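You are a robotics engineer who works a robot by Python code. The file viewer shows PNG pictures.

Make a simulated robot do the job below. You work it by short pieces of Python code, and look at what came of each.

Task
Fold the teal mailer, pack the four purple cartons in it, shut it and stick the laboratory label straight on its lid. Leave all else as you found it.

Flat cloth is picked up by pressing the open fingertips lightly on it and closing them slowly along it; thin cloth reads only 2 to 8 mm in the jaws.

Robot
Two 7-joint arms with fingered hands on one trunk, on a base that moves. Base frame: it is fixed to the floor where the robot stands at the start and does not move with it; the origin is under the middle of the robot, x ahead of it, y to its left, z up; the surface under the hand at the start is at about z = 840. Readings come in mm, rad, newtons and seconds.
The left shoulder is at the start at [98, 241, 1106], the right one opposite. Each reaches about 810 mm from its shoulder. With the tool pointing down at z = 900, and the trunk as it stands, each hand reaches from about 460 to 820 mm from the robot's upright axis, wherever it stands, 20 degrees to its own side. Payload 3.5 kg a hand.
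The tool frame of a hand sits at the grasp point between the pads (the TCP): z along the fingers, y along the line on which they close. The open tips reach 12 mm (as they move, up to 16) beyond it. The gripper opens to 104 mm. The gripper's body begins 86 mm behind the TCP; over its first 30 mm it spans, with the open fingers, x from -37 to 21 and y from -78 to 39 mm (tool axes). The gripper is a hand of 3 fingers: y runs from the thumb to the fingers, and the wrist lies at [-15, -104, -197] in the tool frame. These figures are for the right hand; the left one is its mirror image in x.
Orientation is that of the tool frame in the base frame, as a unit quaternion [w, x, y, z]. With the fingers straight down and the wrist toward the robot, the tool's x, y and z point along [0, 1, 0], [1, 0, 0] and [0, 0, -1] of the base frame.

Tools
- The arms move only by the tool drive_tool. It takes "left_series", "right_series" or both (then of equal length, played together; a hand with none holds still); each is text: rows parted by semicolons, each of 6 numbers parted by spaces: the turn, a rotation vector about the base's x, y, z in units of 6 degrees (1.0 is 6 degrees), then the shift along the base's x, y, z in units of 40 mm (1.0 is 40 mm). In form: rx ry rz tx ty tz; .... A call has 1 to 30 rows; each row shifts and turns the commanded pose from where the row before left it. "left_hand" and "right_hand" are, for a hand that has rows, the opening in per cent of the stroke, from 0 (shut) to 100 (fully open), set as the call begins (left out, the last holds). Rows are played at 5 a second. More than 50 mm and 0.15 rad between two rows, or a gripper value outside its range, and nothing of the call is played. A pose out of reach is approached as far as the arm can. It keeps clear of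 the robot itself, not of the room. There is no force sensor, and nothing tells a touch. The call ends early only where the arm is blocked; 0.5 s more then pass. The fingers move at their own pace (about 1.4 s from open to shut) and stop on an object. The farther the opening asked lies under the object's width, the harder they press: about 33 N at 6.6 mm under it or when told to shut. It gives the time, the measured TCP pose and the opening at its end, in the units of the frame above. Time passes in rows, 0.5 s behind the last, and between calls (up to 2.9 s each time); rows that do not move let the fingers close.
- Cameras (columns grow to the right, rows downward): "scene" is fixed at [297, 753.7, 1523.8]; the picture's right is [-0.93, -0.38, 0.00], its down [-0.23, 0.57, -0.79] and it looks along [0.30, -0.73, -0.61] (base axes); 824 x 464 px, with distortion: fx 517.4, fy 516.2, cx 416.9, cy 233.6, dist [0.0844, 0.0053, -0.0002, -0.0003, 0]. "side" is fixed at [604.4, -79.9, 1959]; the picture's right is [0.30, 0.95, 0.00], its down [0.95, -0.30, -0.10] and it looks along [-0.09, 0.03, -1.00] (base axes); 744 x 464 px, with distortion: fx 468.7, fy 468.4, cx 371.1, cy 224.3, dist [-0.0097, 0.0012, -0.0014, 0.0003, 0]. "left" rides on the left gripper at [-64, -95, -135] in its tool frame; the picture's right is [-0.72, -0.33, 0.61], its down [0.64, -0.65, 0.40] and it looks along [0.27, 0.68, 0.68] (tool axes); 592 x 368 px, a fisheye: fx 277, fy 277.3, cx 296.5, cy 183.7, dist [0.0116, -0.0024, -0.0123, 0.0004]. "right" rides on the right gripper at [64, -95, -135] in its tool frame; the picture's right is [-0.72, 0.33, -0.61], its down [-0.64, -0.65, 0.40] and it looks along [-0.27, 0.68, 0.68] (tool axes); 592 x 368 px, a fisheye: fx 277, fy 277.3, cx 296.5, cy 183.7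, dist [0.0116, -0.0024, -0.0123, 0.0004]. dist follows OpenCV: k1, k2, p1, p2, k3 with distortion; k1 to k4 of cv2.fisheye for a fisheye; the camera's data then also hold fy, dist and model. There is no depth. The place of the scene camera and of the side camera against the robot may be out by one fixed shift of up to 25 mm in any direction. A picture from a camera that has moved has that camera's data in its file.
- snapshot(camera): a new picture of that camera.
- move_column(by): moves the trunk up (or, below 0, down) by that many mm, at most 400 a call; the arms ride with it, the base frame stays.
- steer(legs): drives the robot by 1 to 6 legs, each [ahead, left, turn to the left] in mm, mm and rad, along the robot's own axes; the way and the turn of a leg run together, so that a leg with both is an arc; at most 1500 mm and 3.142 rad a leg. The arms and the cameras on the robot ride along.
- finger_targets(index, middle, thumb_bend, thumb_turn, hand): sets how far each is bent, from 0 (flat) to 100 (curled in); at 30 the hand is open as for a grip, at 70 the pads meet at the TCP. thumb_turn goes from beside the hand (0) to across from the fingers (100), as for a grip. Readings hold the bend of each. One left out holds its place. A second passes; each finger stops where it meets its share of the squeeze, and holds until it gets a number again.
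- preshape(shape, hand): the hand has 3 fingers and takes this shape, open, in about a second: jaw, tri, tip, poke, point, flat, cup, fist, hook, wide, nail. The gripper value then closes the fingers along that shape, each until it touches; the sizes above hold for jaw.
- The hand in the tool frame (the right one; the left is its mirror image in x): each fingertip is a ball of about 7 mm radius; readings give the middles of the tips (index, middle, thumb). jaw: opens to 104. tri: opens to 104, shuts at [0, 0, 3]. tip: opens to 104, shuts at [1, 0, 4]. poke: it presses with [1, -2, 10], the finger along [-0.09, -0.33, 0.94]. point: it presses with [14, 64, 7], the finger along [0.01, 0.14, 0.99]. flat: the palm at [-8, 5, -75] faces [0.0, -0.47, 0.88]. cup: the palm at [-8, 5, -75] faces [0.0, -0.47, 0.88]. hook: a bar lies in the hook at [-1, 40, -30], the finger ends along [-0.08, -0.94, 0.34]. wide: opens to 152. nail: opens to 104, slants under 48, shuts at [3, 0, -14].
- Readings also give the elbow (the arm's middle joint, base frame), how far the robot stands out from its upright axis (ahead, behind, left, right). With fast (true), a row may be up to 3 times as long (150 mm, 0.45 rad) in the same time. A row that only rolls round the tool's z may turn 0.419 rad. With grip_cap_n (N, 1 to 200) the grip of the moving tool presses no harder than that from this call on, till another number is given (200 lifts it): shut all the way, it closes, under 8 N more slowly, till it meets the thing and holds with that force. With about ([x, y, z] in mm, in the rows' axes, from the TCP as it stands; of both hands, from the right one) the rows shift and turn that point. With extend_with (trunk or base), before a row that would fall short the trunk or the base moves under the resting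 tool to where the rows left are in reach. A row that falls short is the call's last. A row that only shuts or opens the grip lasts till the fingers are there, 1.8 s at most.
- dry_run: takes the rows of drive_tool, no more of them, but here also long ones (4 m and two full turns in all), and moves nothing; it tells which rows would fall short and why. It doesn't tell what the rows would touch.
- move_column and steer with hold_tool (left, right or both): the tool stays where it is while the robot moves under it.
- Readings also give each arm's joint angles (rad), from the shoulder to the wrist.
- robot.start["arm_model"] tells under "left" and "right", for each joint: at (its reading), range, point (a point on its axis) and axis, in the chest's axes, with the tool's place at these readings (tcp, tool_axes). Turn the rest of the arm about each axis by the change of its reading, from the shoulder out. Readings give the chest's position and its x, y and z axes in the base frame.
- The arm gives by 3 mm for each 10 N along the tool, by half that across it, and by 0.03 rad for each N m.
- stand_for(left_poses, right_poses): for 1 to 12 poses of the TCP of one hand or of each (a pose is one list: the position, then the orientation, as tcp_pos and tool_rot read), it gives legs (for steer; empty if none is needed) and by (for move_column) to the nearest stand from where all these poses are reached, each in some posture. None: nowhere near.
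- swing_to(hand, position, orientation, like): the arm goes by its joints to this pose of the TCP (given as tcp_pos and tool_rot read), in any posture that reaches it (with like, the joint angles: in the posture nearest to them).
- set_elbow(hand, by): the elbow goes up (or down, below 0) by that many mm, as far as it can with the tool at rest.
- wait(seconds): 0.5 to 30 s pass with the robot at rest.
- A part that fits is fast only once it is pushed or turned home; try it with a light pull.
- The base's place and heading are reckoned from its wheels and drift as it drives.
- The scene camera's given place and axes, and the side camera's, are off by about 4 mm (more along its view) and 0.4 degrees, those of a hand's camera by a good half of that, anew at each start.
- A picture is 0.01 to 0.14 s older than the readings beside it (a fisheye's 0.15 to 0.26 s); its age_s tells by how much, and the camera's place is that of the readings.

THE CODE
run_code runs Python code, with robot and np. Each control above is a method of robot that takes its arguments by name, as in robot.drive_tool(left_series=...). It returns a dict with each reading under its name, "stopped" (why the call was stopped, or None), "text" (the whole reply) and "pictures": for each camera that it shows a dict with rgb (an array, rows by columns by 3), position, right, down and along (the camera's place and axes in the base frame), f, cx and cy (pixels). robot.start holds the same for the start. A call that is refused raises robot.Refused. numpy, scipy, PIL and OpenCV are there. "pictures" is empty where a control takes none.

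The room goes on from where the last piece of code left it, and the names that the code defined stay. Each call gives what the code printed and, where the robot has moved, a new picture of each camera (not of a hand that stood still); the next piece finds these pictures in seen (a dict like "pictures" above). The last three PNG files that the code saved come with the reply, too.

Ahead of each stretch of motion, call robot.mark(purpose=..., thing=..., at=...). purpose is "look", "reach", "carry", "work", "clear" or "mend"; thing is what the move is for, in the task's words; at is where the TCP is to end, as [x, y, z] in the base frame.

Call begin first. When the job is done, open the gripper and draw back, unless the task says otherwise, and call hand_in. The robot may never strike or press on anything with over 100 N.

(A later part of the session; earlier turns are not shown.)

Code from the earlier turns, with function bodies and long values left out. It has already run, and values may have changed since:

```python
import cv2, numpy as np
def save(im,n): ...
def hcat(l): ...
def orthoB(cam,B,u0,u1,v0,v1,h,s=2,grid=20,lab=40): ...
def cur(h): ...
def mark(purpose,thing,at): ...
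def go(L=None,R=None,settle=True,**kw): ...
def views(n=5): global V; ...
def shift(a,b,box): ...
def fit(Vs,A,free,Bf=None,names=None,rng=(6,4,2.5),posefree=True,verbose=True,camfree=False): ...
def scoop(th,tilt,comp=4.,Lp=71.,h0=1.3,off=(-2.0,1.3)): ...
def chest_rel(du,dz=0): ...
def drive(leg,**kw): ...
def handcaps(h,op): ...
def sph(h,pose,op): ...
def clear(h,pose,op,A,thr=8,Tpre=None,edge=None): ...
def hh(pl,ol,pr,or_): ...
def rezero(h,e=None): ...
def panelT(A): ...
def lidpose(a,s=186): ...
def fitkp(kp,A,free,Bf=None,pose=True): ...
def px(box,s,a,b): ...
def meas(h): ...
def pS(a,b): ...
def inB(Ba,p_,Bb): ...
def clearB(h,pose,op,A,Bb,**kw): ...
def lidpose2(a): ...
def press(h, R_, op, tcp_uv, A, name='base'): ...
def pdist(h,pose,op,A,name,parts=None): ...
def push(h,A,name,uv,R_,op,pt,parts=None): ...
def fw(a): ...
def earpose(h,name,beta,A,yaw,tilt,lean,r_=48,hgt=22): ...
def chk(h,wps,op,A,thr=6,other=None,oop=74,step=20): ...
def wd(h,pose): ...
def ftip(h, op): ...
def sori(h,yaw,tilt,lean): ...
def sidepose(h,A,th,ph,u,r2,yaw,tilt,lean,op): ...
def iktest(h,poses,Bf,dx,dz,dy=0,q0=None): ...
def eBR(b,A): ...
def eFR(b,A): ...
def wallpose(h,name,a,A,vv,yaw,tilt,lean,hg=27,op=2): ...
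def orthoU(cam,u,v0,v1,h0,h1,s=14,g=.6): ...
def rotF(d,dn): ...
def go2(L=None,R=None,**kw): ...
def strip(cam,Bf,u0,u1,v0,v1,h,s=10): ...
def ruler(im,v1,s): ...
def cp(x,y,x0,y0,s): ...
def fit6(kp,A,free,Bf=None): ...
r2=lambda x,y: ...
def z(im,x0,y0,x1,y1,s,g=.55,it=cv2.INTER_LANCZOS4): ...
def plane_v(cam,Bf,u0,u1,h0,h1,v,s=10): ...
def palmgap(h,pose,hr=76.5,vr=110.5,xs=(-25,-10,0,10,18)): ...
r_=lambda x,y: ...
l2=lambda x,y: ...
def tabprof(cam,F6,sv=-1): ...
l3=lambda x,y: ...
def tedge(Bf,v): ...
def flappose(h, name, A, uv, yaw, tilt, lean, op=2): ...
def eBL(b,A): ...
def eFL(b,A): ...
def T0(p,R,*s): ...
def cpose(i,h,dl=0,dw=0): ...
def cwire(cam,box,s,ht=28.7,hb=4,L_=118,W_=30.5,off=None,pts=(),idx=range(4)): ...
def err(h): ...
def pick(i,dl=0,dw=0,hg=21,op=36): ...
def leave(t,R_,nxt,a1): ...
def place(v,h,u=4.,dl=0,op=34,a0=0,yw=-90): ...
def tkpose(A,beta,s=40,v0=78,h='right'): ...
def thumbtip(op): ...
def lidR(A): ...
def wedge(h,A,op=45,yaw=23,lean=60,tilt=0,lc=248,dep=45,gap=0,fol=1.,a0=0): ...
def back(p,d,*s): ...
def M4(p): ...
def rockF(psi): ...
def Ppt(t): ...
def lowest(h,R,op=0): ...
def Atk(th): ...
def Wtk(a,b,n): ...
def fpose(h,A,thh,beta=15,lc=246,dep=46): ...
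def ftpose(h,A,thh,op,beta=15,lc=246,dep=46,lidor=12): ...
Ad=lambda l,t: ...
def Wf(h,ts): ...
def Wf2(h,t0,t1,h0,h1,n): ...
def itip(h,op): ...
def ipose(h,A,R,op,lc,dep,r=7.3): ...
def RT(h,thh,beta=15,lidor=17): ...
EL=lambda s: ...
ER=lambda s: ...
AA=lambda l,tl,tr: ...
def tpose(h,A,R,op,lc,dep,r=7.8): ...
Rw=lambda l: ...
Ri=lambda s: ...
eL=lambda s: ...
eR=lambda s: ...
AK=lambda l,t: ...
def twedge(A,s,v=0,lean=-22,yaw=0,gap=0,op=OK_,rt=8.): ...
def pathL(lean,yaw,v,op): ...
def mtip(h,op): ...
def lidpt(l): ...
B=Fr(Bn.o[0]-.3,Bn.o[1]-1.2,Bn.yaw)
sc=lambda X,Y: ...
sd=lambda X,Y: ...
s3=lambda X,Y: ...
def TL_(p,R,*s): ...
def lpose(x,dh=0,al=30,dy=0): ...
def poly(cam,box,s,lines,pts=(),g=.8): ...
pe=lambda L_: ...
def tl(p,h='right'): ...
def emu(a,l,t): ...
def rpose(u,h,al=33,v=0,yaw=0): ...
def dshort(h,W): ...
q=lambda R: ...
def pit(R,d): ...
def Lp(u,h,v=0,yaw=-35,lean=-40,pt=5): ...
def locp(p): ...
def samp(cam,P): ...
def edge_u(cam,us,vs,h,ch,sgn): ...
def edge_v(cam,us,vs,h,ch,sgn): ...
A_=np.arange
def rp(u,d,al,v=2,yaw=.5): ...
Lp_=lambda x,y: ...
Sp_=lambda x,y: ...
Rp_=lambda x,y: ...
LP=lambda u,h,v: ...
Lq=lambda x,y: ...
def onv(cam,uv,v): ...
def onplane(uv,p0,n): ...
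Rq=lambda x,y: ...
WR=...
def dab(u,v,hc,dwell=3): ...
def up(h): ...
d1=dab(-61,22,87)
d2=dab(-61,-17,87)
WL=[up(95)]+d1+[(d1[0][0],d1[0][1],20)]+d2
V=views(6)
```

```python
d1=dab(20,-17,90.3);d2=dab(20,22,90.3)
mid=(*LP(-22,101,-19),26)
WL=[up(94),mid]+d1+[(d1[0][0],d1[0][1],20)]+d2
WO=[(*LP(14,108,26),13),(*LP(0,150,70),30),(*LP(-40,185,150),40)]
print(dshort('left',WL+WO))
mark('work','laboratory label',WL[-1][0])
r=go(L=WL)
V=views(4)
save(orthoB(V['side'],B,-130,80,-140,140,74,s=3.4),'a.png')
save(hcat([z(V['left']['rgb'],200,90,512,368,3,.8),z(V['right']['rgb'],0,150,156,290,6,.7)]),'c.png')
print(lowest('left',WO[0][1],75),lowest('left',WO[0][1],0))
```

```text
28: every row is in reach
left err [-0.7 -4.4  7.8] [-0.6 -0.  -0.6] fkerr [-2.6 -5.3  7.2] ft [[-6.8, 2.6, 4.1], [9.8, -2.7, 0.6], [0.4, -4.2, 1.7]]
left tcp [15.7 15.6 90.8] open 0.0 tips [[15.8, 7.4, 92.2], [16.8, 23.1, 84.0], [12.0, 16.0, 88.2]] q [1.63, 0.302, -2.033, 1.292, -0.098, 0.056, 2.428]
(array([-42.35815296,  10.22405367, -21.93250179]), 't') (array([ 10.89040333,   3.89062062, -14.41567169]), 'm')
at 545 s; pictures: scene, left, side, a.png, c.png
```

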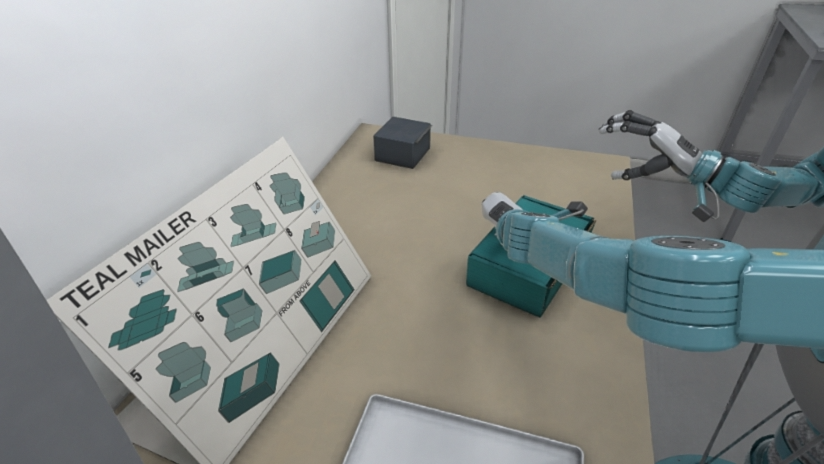

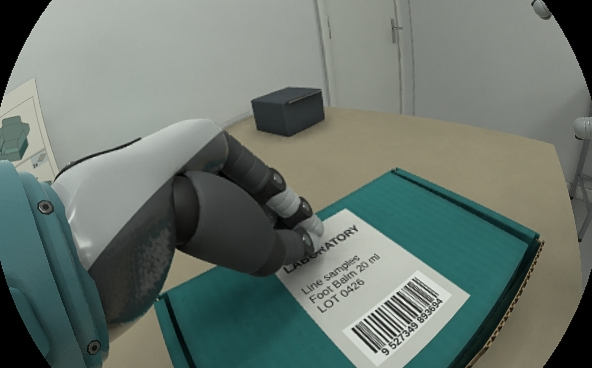

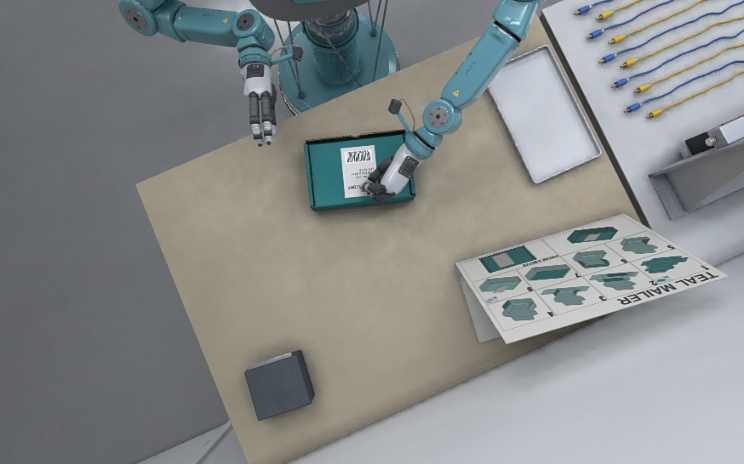

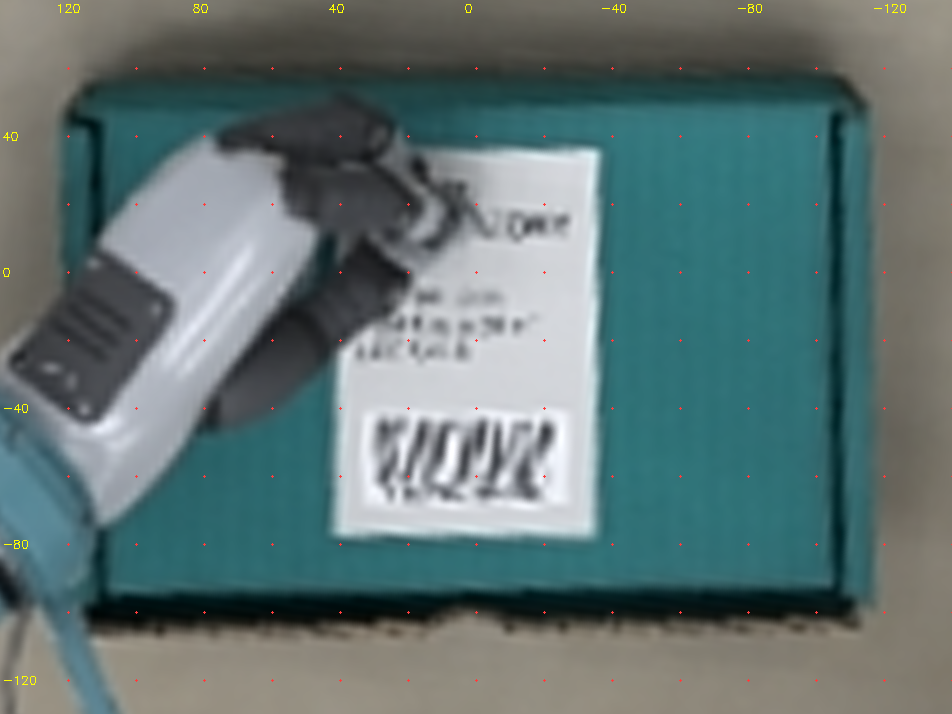

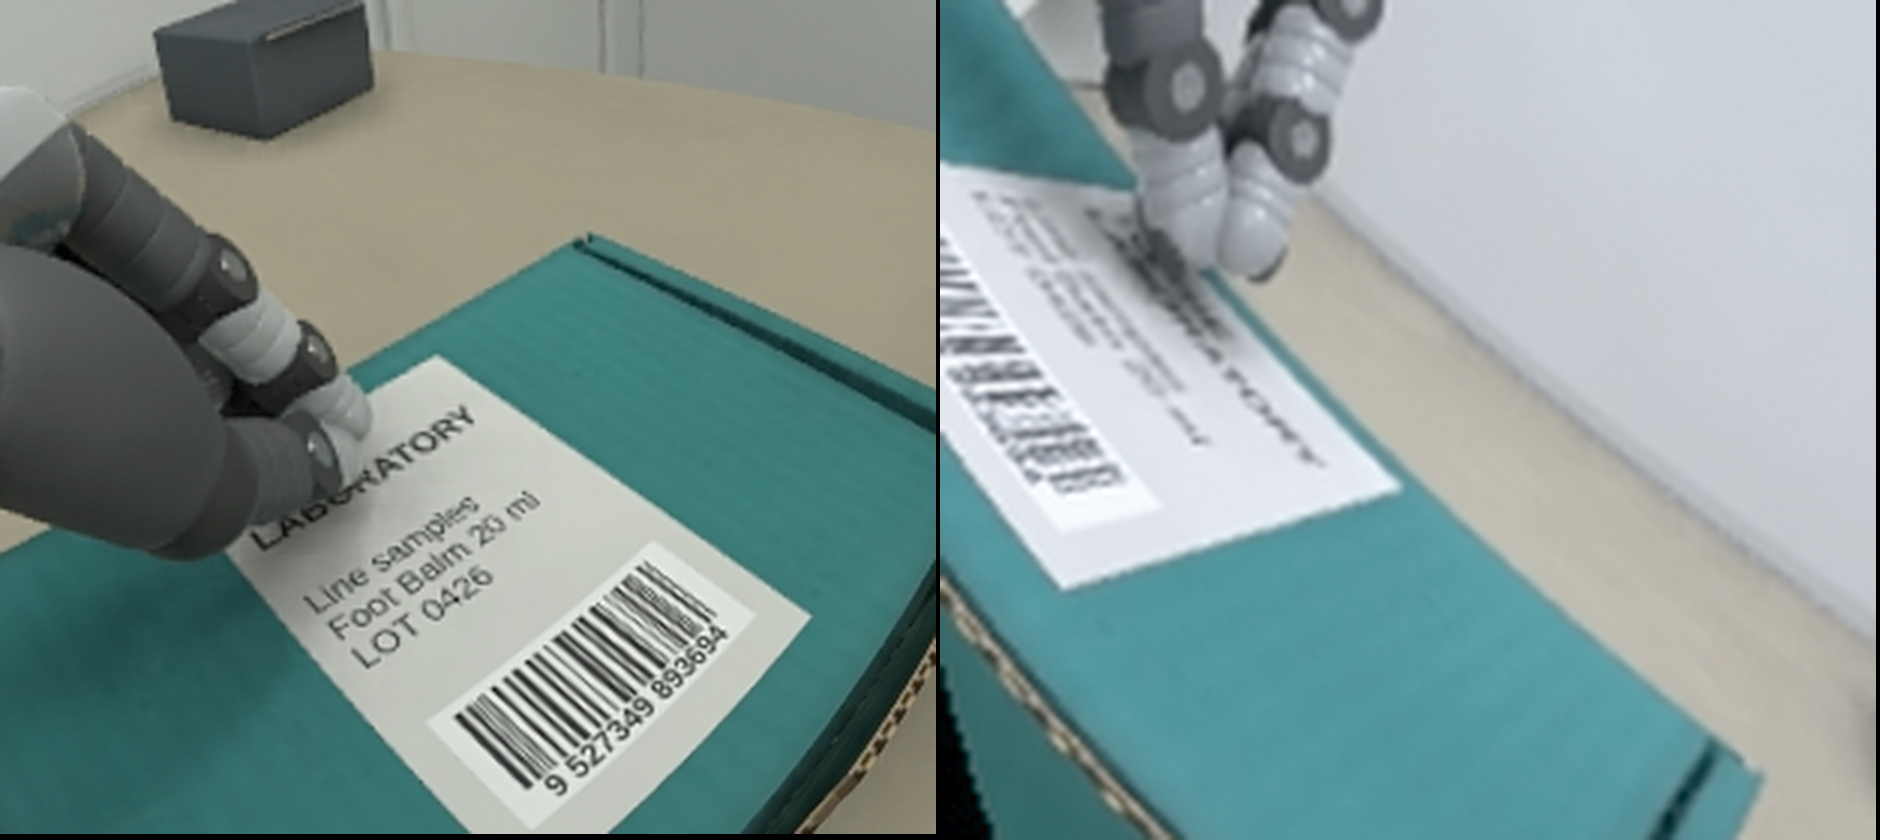

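```python
c=cur('left')
WO=[(c[0]+[0,0,28],c[1],28),(*LP(5,160,65),35),(*LP(-50,195,170),40)]
print(dshort('left',WO))
mark('clear','teal mailer',WO[-1][0])
r=go(L=WO,lh=75)
V=views(8)
save(orthoB(V['side'],B,-130,80,-140,140,74,s=4.5),'a.png')
save(z(V['scene']['rgb'],430,160,640,330,6,.8),'b.png')
save(hcat([z(V['left']['rgb'],200,90,512,368,3,.8),z(V['right']['rgb'],0,130,180,368,3.5,.7)]),'c.png')
```

```text
7: every row is in reach
left err [-0.4 -3.3  1. ] [-0.3  0.2 -0.4] fkerr [-1.1 -2.6  1. ] ft [[-6.1, 45.6, 3.3], [10.7, 45.4, 3.8], [-0.6, -46.7, 3.7]]
left tcp [-50.4 166.7 196. ] open 76.3 tips [[-10.0, 148.1, 208.3], [-4.1, 160.1, 198.2], [-94.0, 176.3, 181.9]] q [2.032, 0.799, -2.218, 1.714, -0.166, 0.234, 2.527]
at 547 s; pictures: scene, left, side, a.png, b.png, c.png
```

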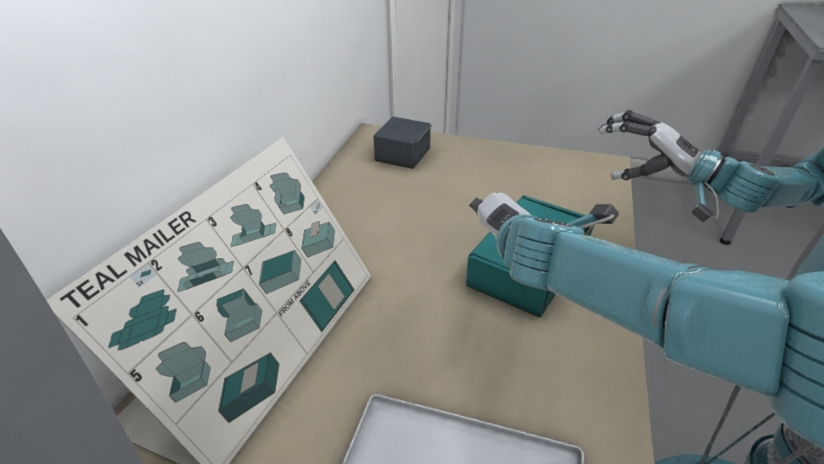

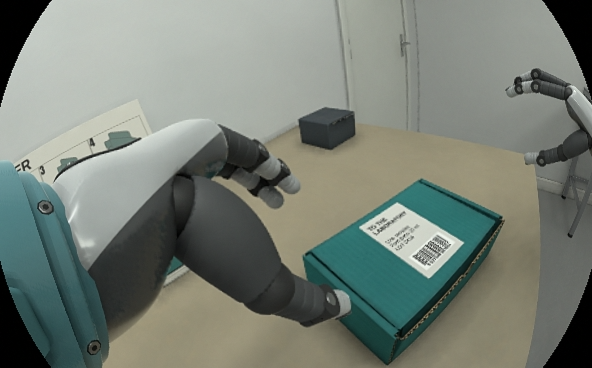

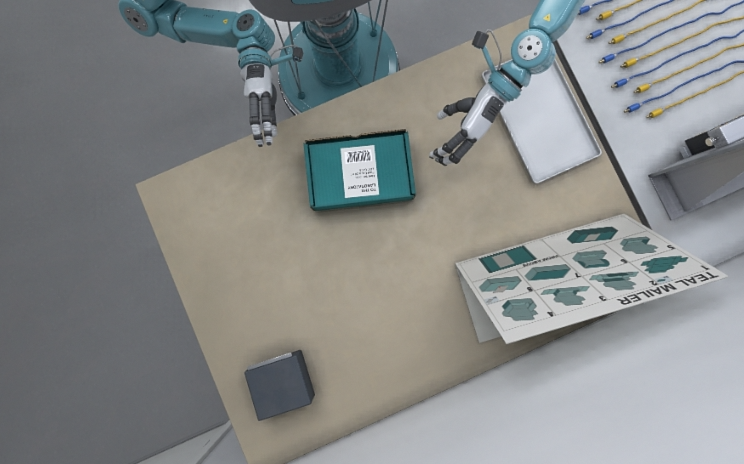

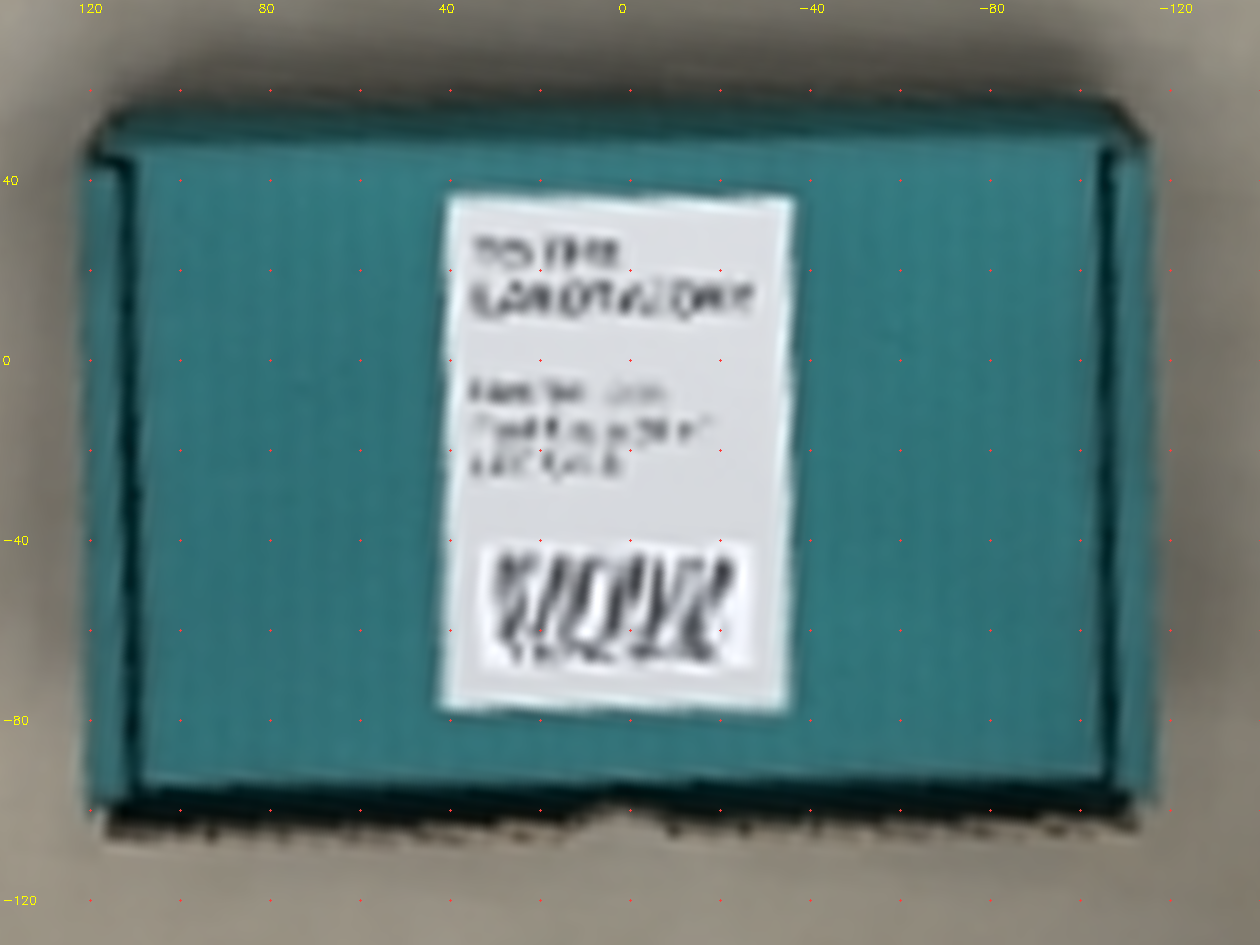

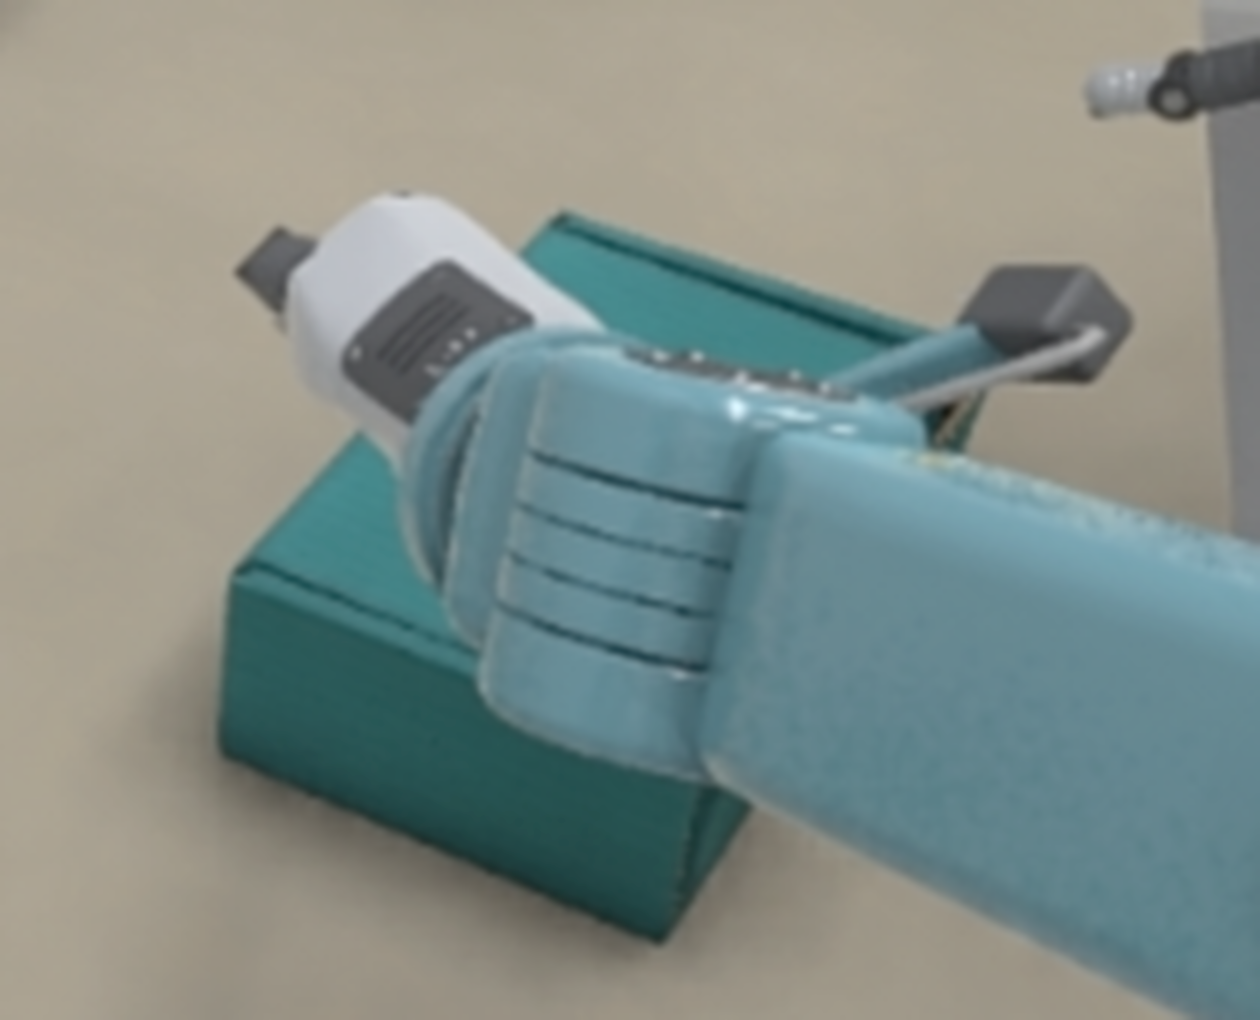

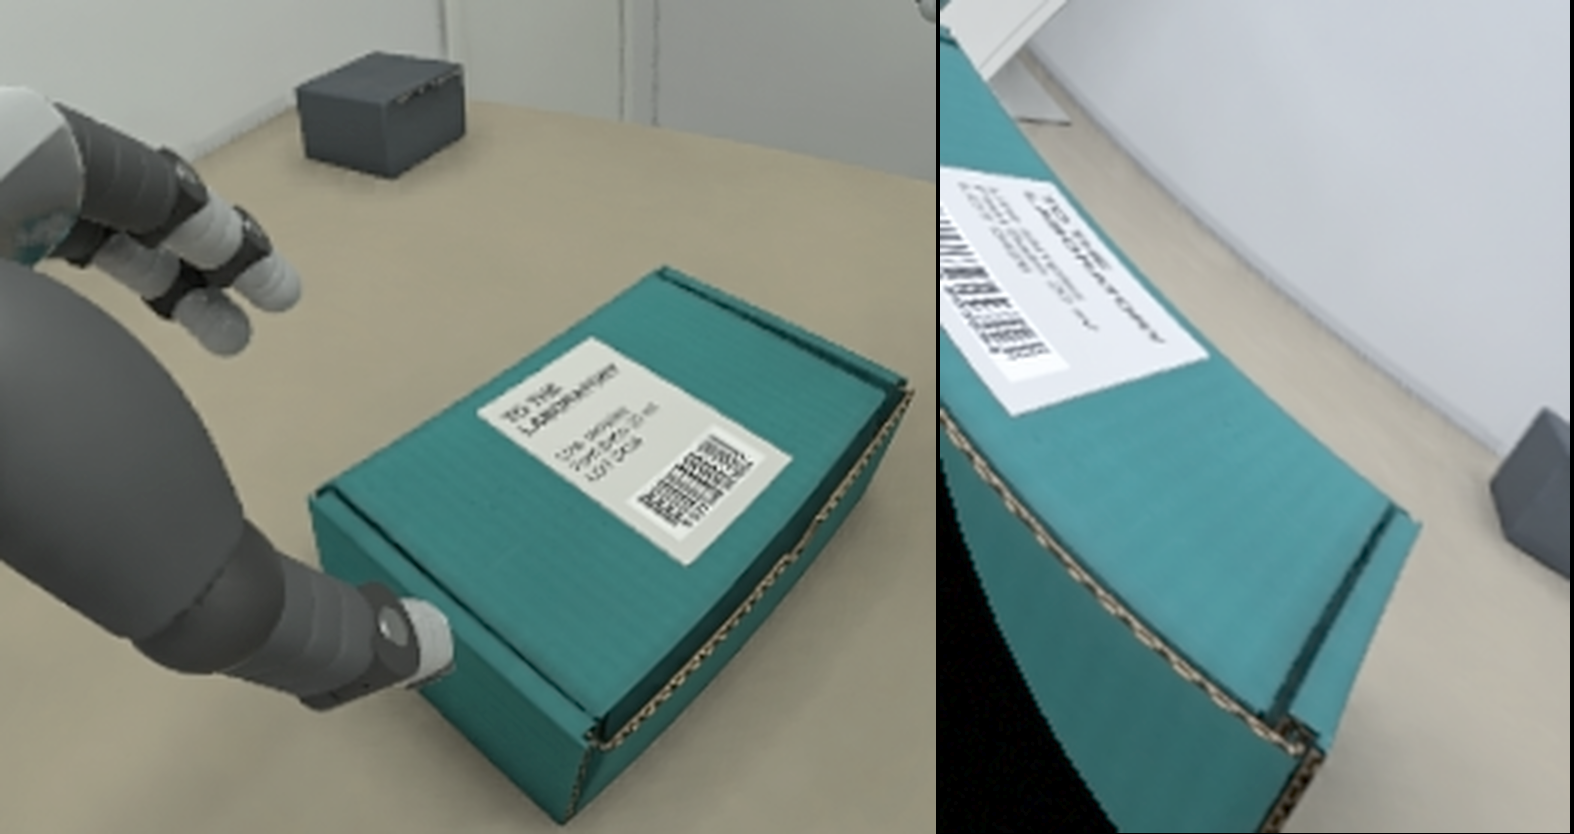

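```python
S=V['side']
print('lid front',edge_u(S,A_(-99,-88,.25),np.r_[A_(-98,-22,1.),A_(25,100,1.)],72,[0,1,0],1))
print('lid right',edge_v(S,A_(-85,40,1.),A_(-107,-98,.25),74,[0,1,0],1),'left',edge_v(S,A_(-85,40,1.),A_(102,111,.25),74,[0,1,0],-1))
print('label right',edge_v(S,A_(-72,30,1.),A_(-41,-30,.25),74,[1,0,0],1),'left',edge_v(S,A_(-72,30,1.),A_(36,46,.25),74,[1,0,0],-1))
print('label far',edge_u(S,A_(32,41,.25),A_(-30,35,1.),74,[1,0,0],-1),'near',edge_u(S,A_(-83,-73,.25),A_(-30,35,1.),73,[1,0,0],1))
s0=robot.start['pictures']['side']['rgb']
save(hcat([s0,V['side']['rgb']]),'a.png')
save(z(((s0.astype(float)+V['side']['rgb'])/2).astype(np.uint8),100,0,744,464,2.5,.9),'b.png')
save(z(V['left']['rgb'],290,160,520,368,7,.7),'c.png')
```

```text
lid front (np.float64(-94.3), np.float64(0.52))
lid right (np.float64(-103.9), np.float64(0.23)) left (np.float64(109.4), np.float64(0.62))
label right (np.float64(-35.6), np.float64(-0.31)) left (np.float64(40.9), np.float64(-0.43))
label far (np.float64(36.2), np.float64(-0.46)) near (np.float64(-77.7), np.float64(-0.25))
at 547 s; pictures: a.png, b.png, c.png
```

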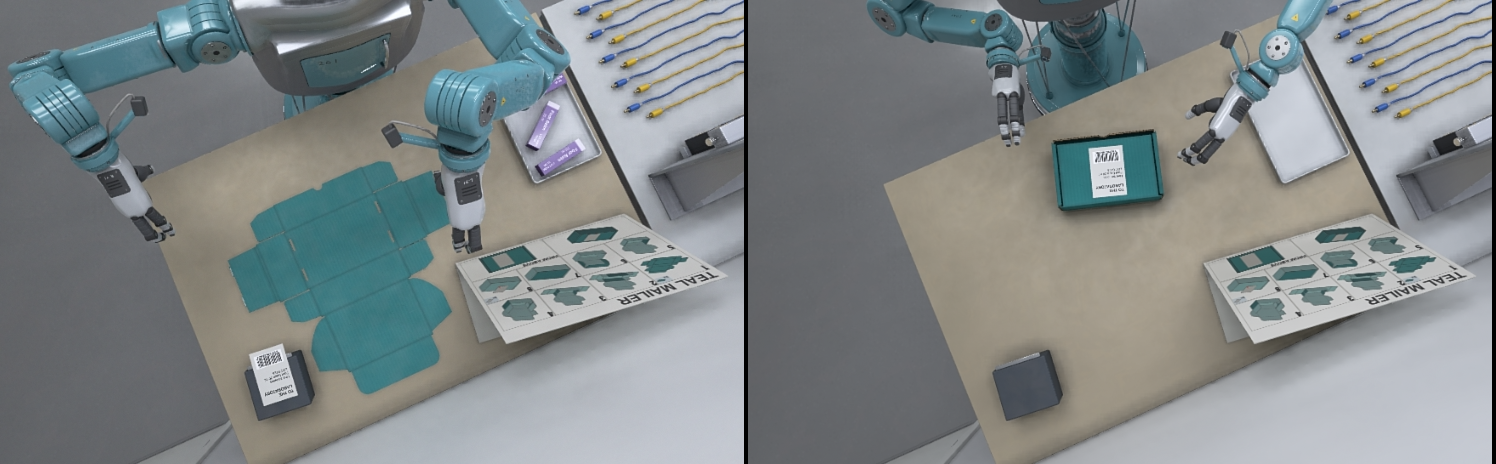

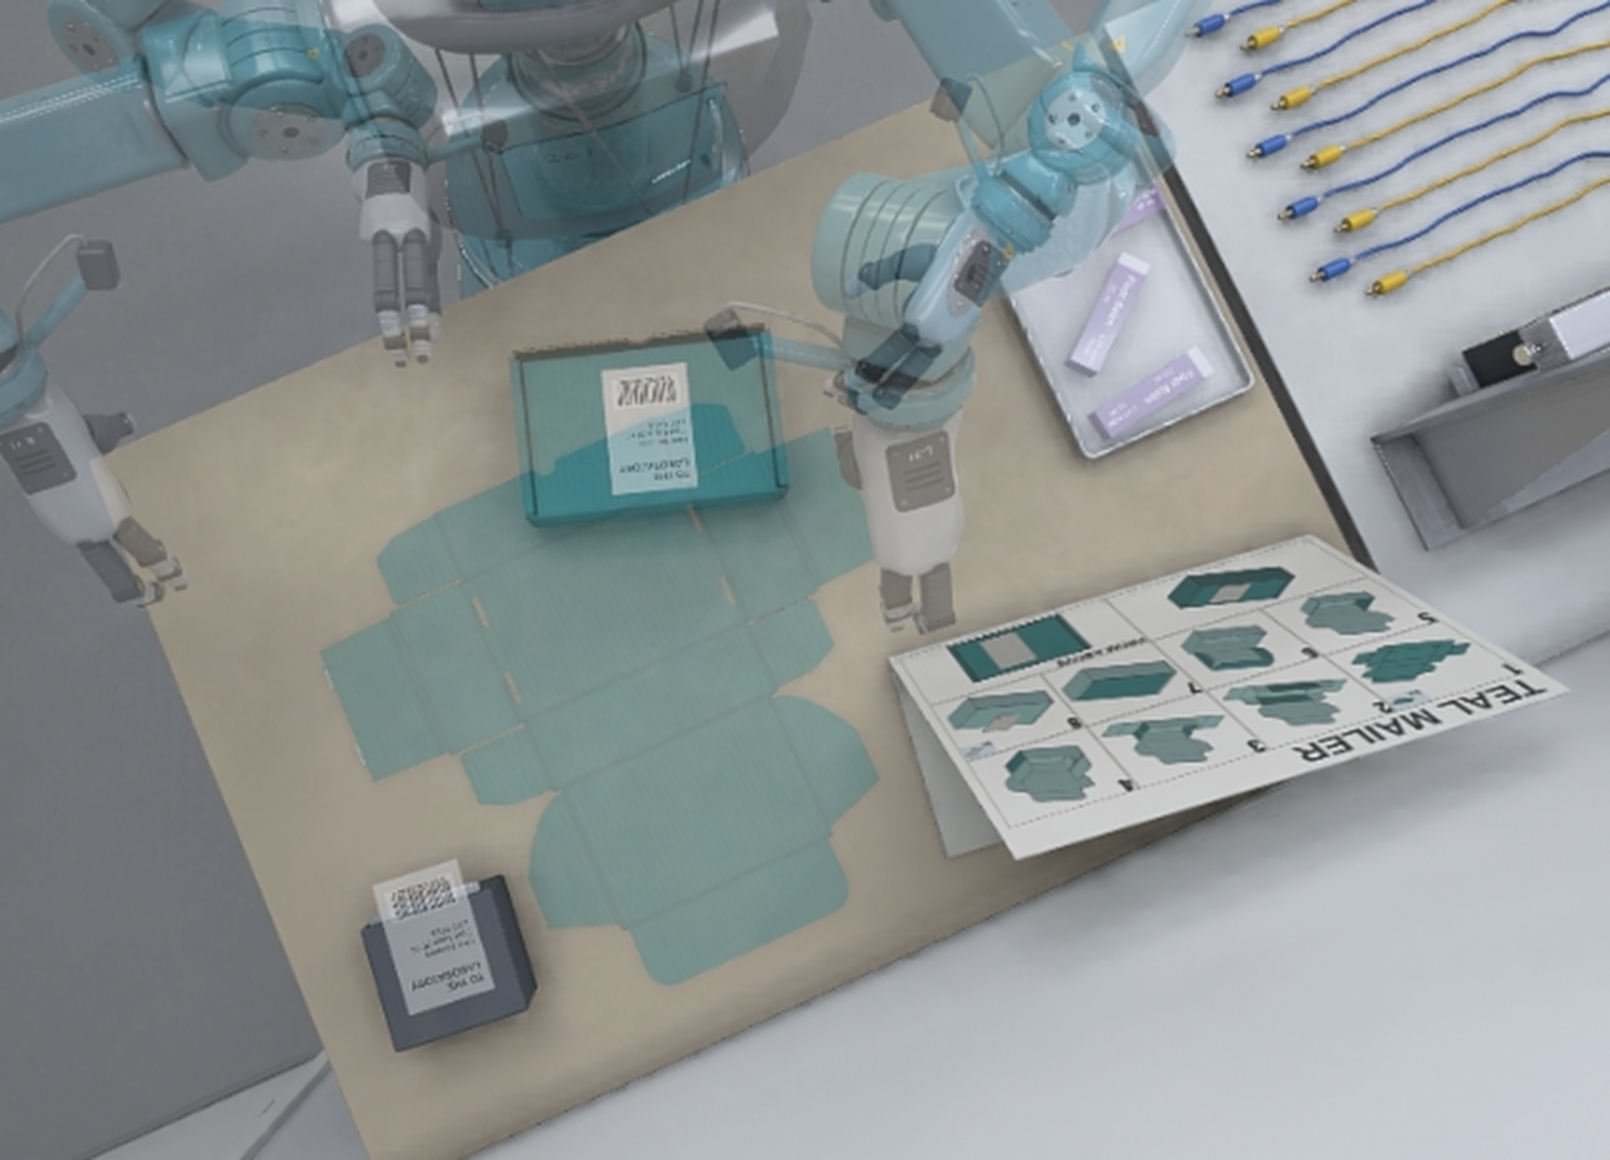

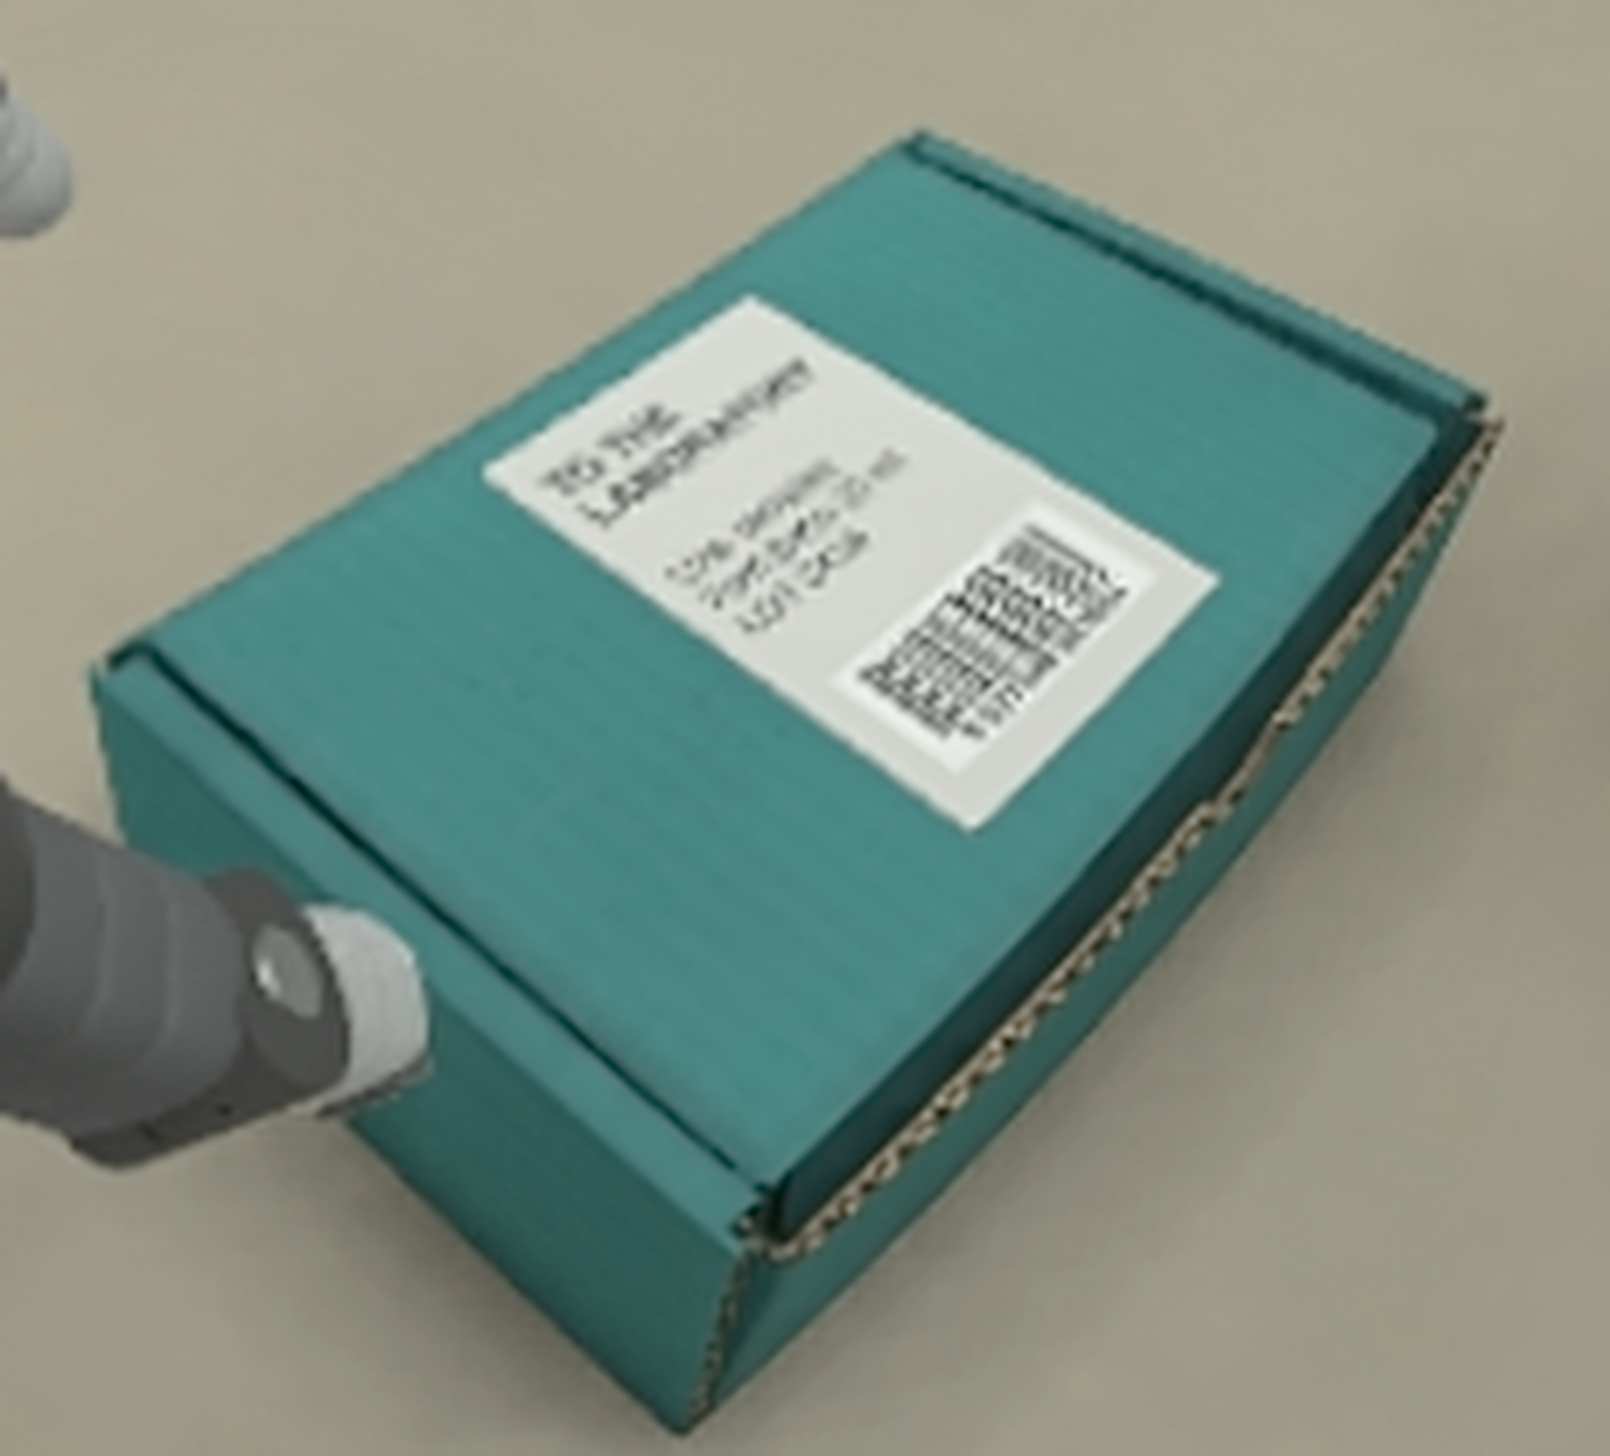

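Request:
hand_in()

```text
Handed in.
```

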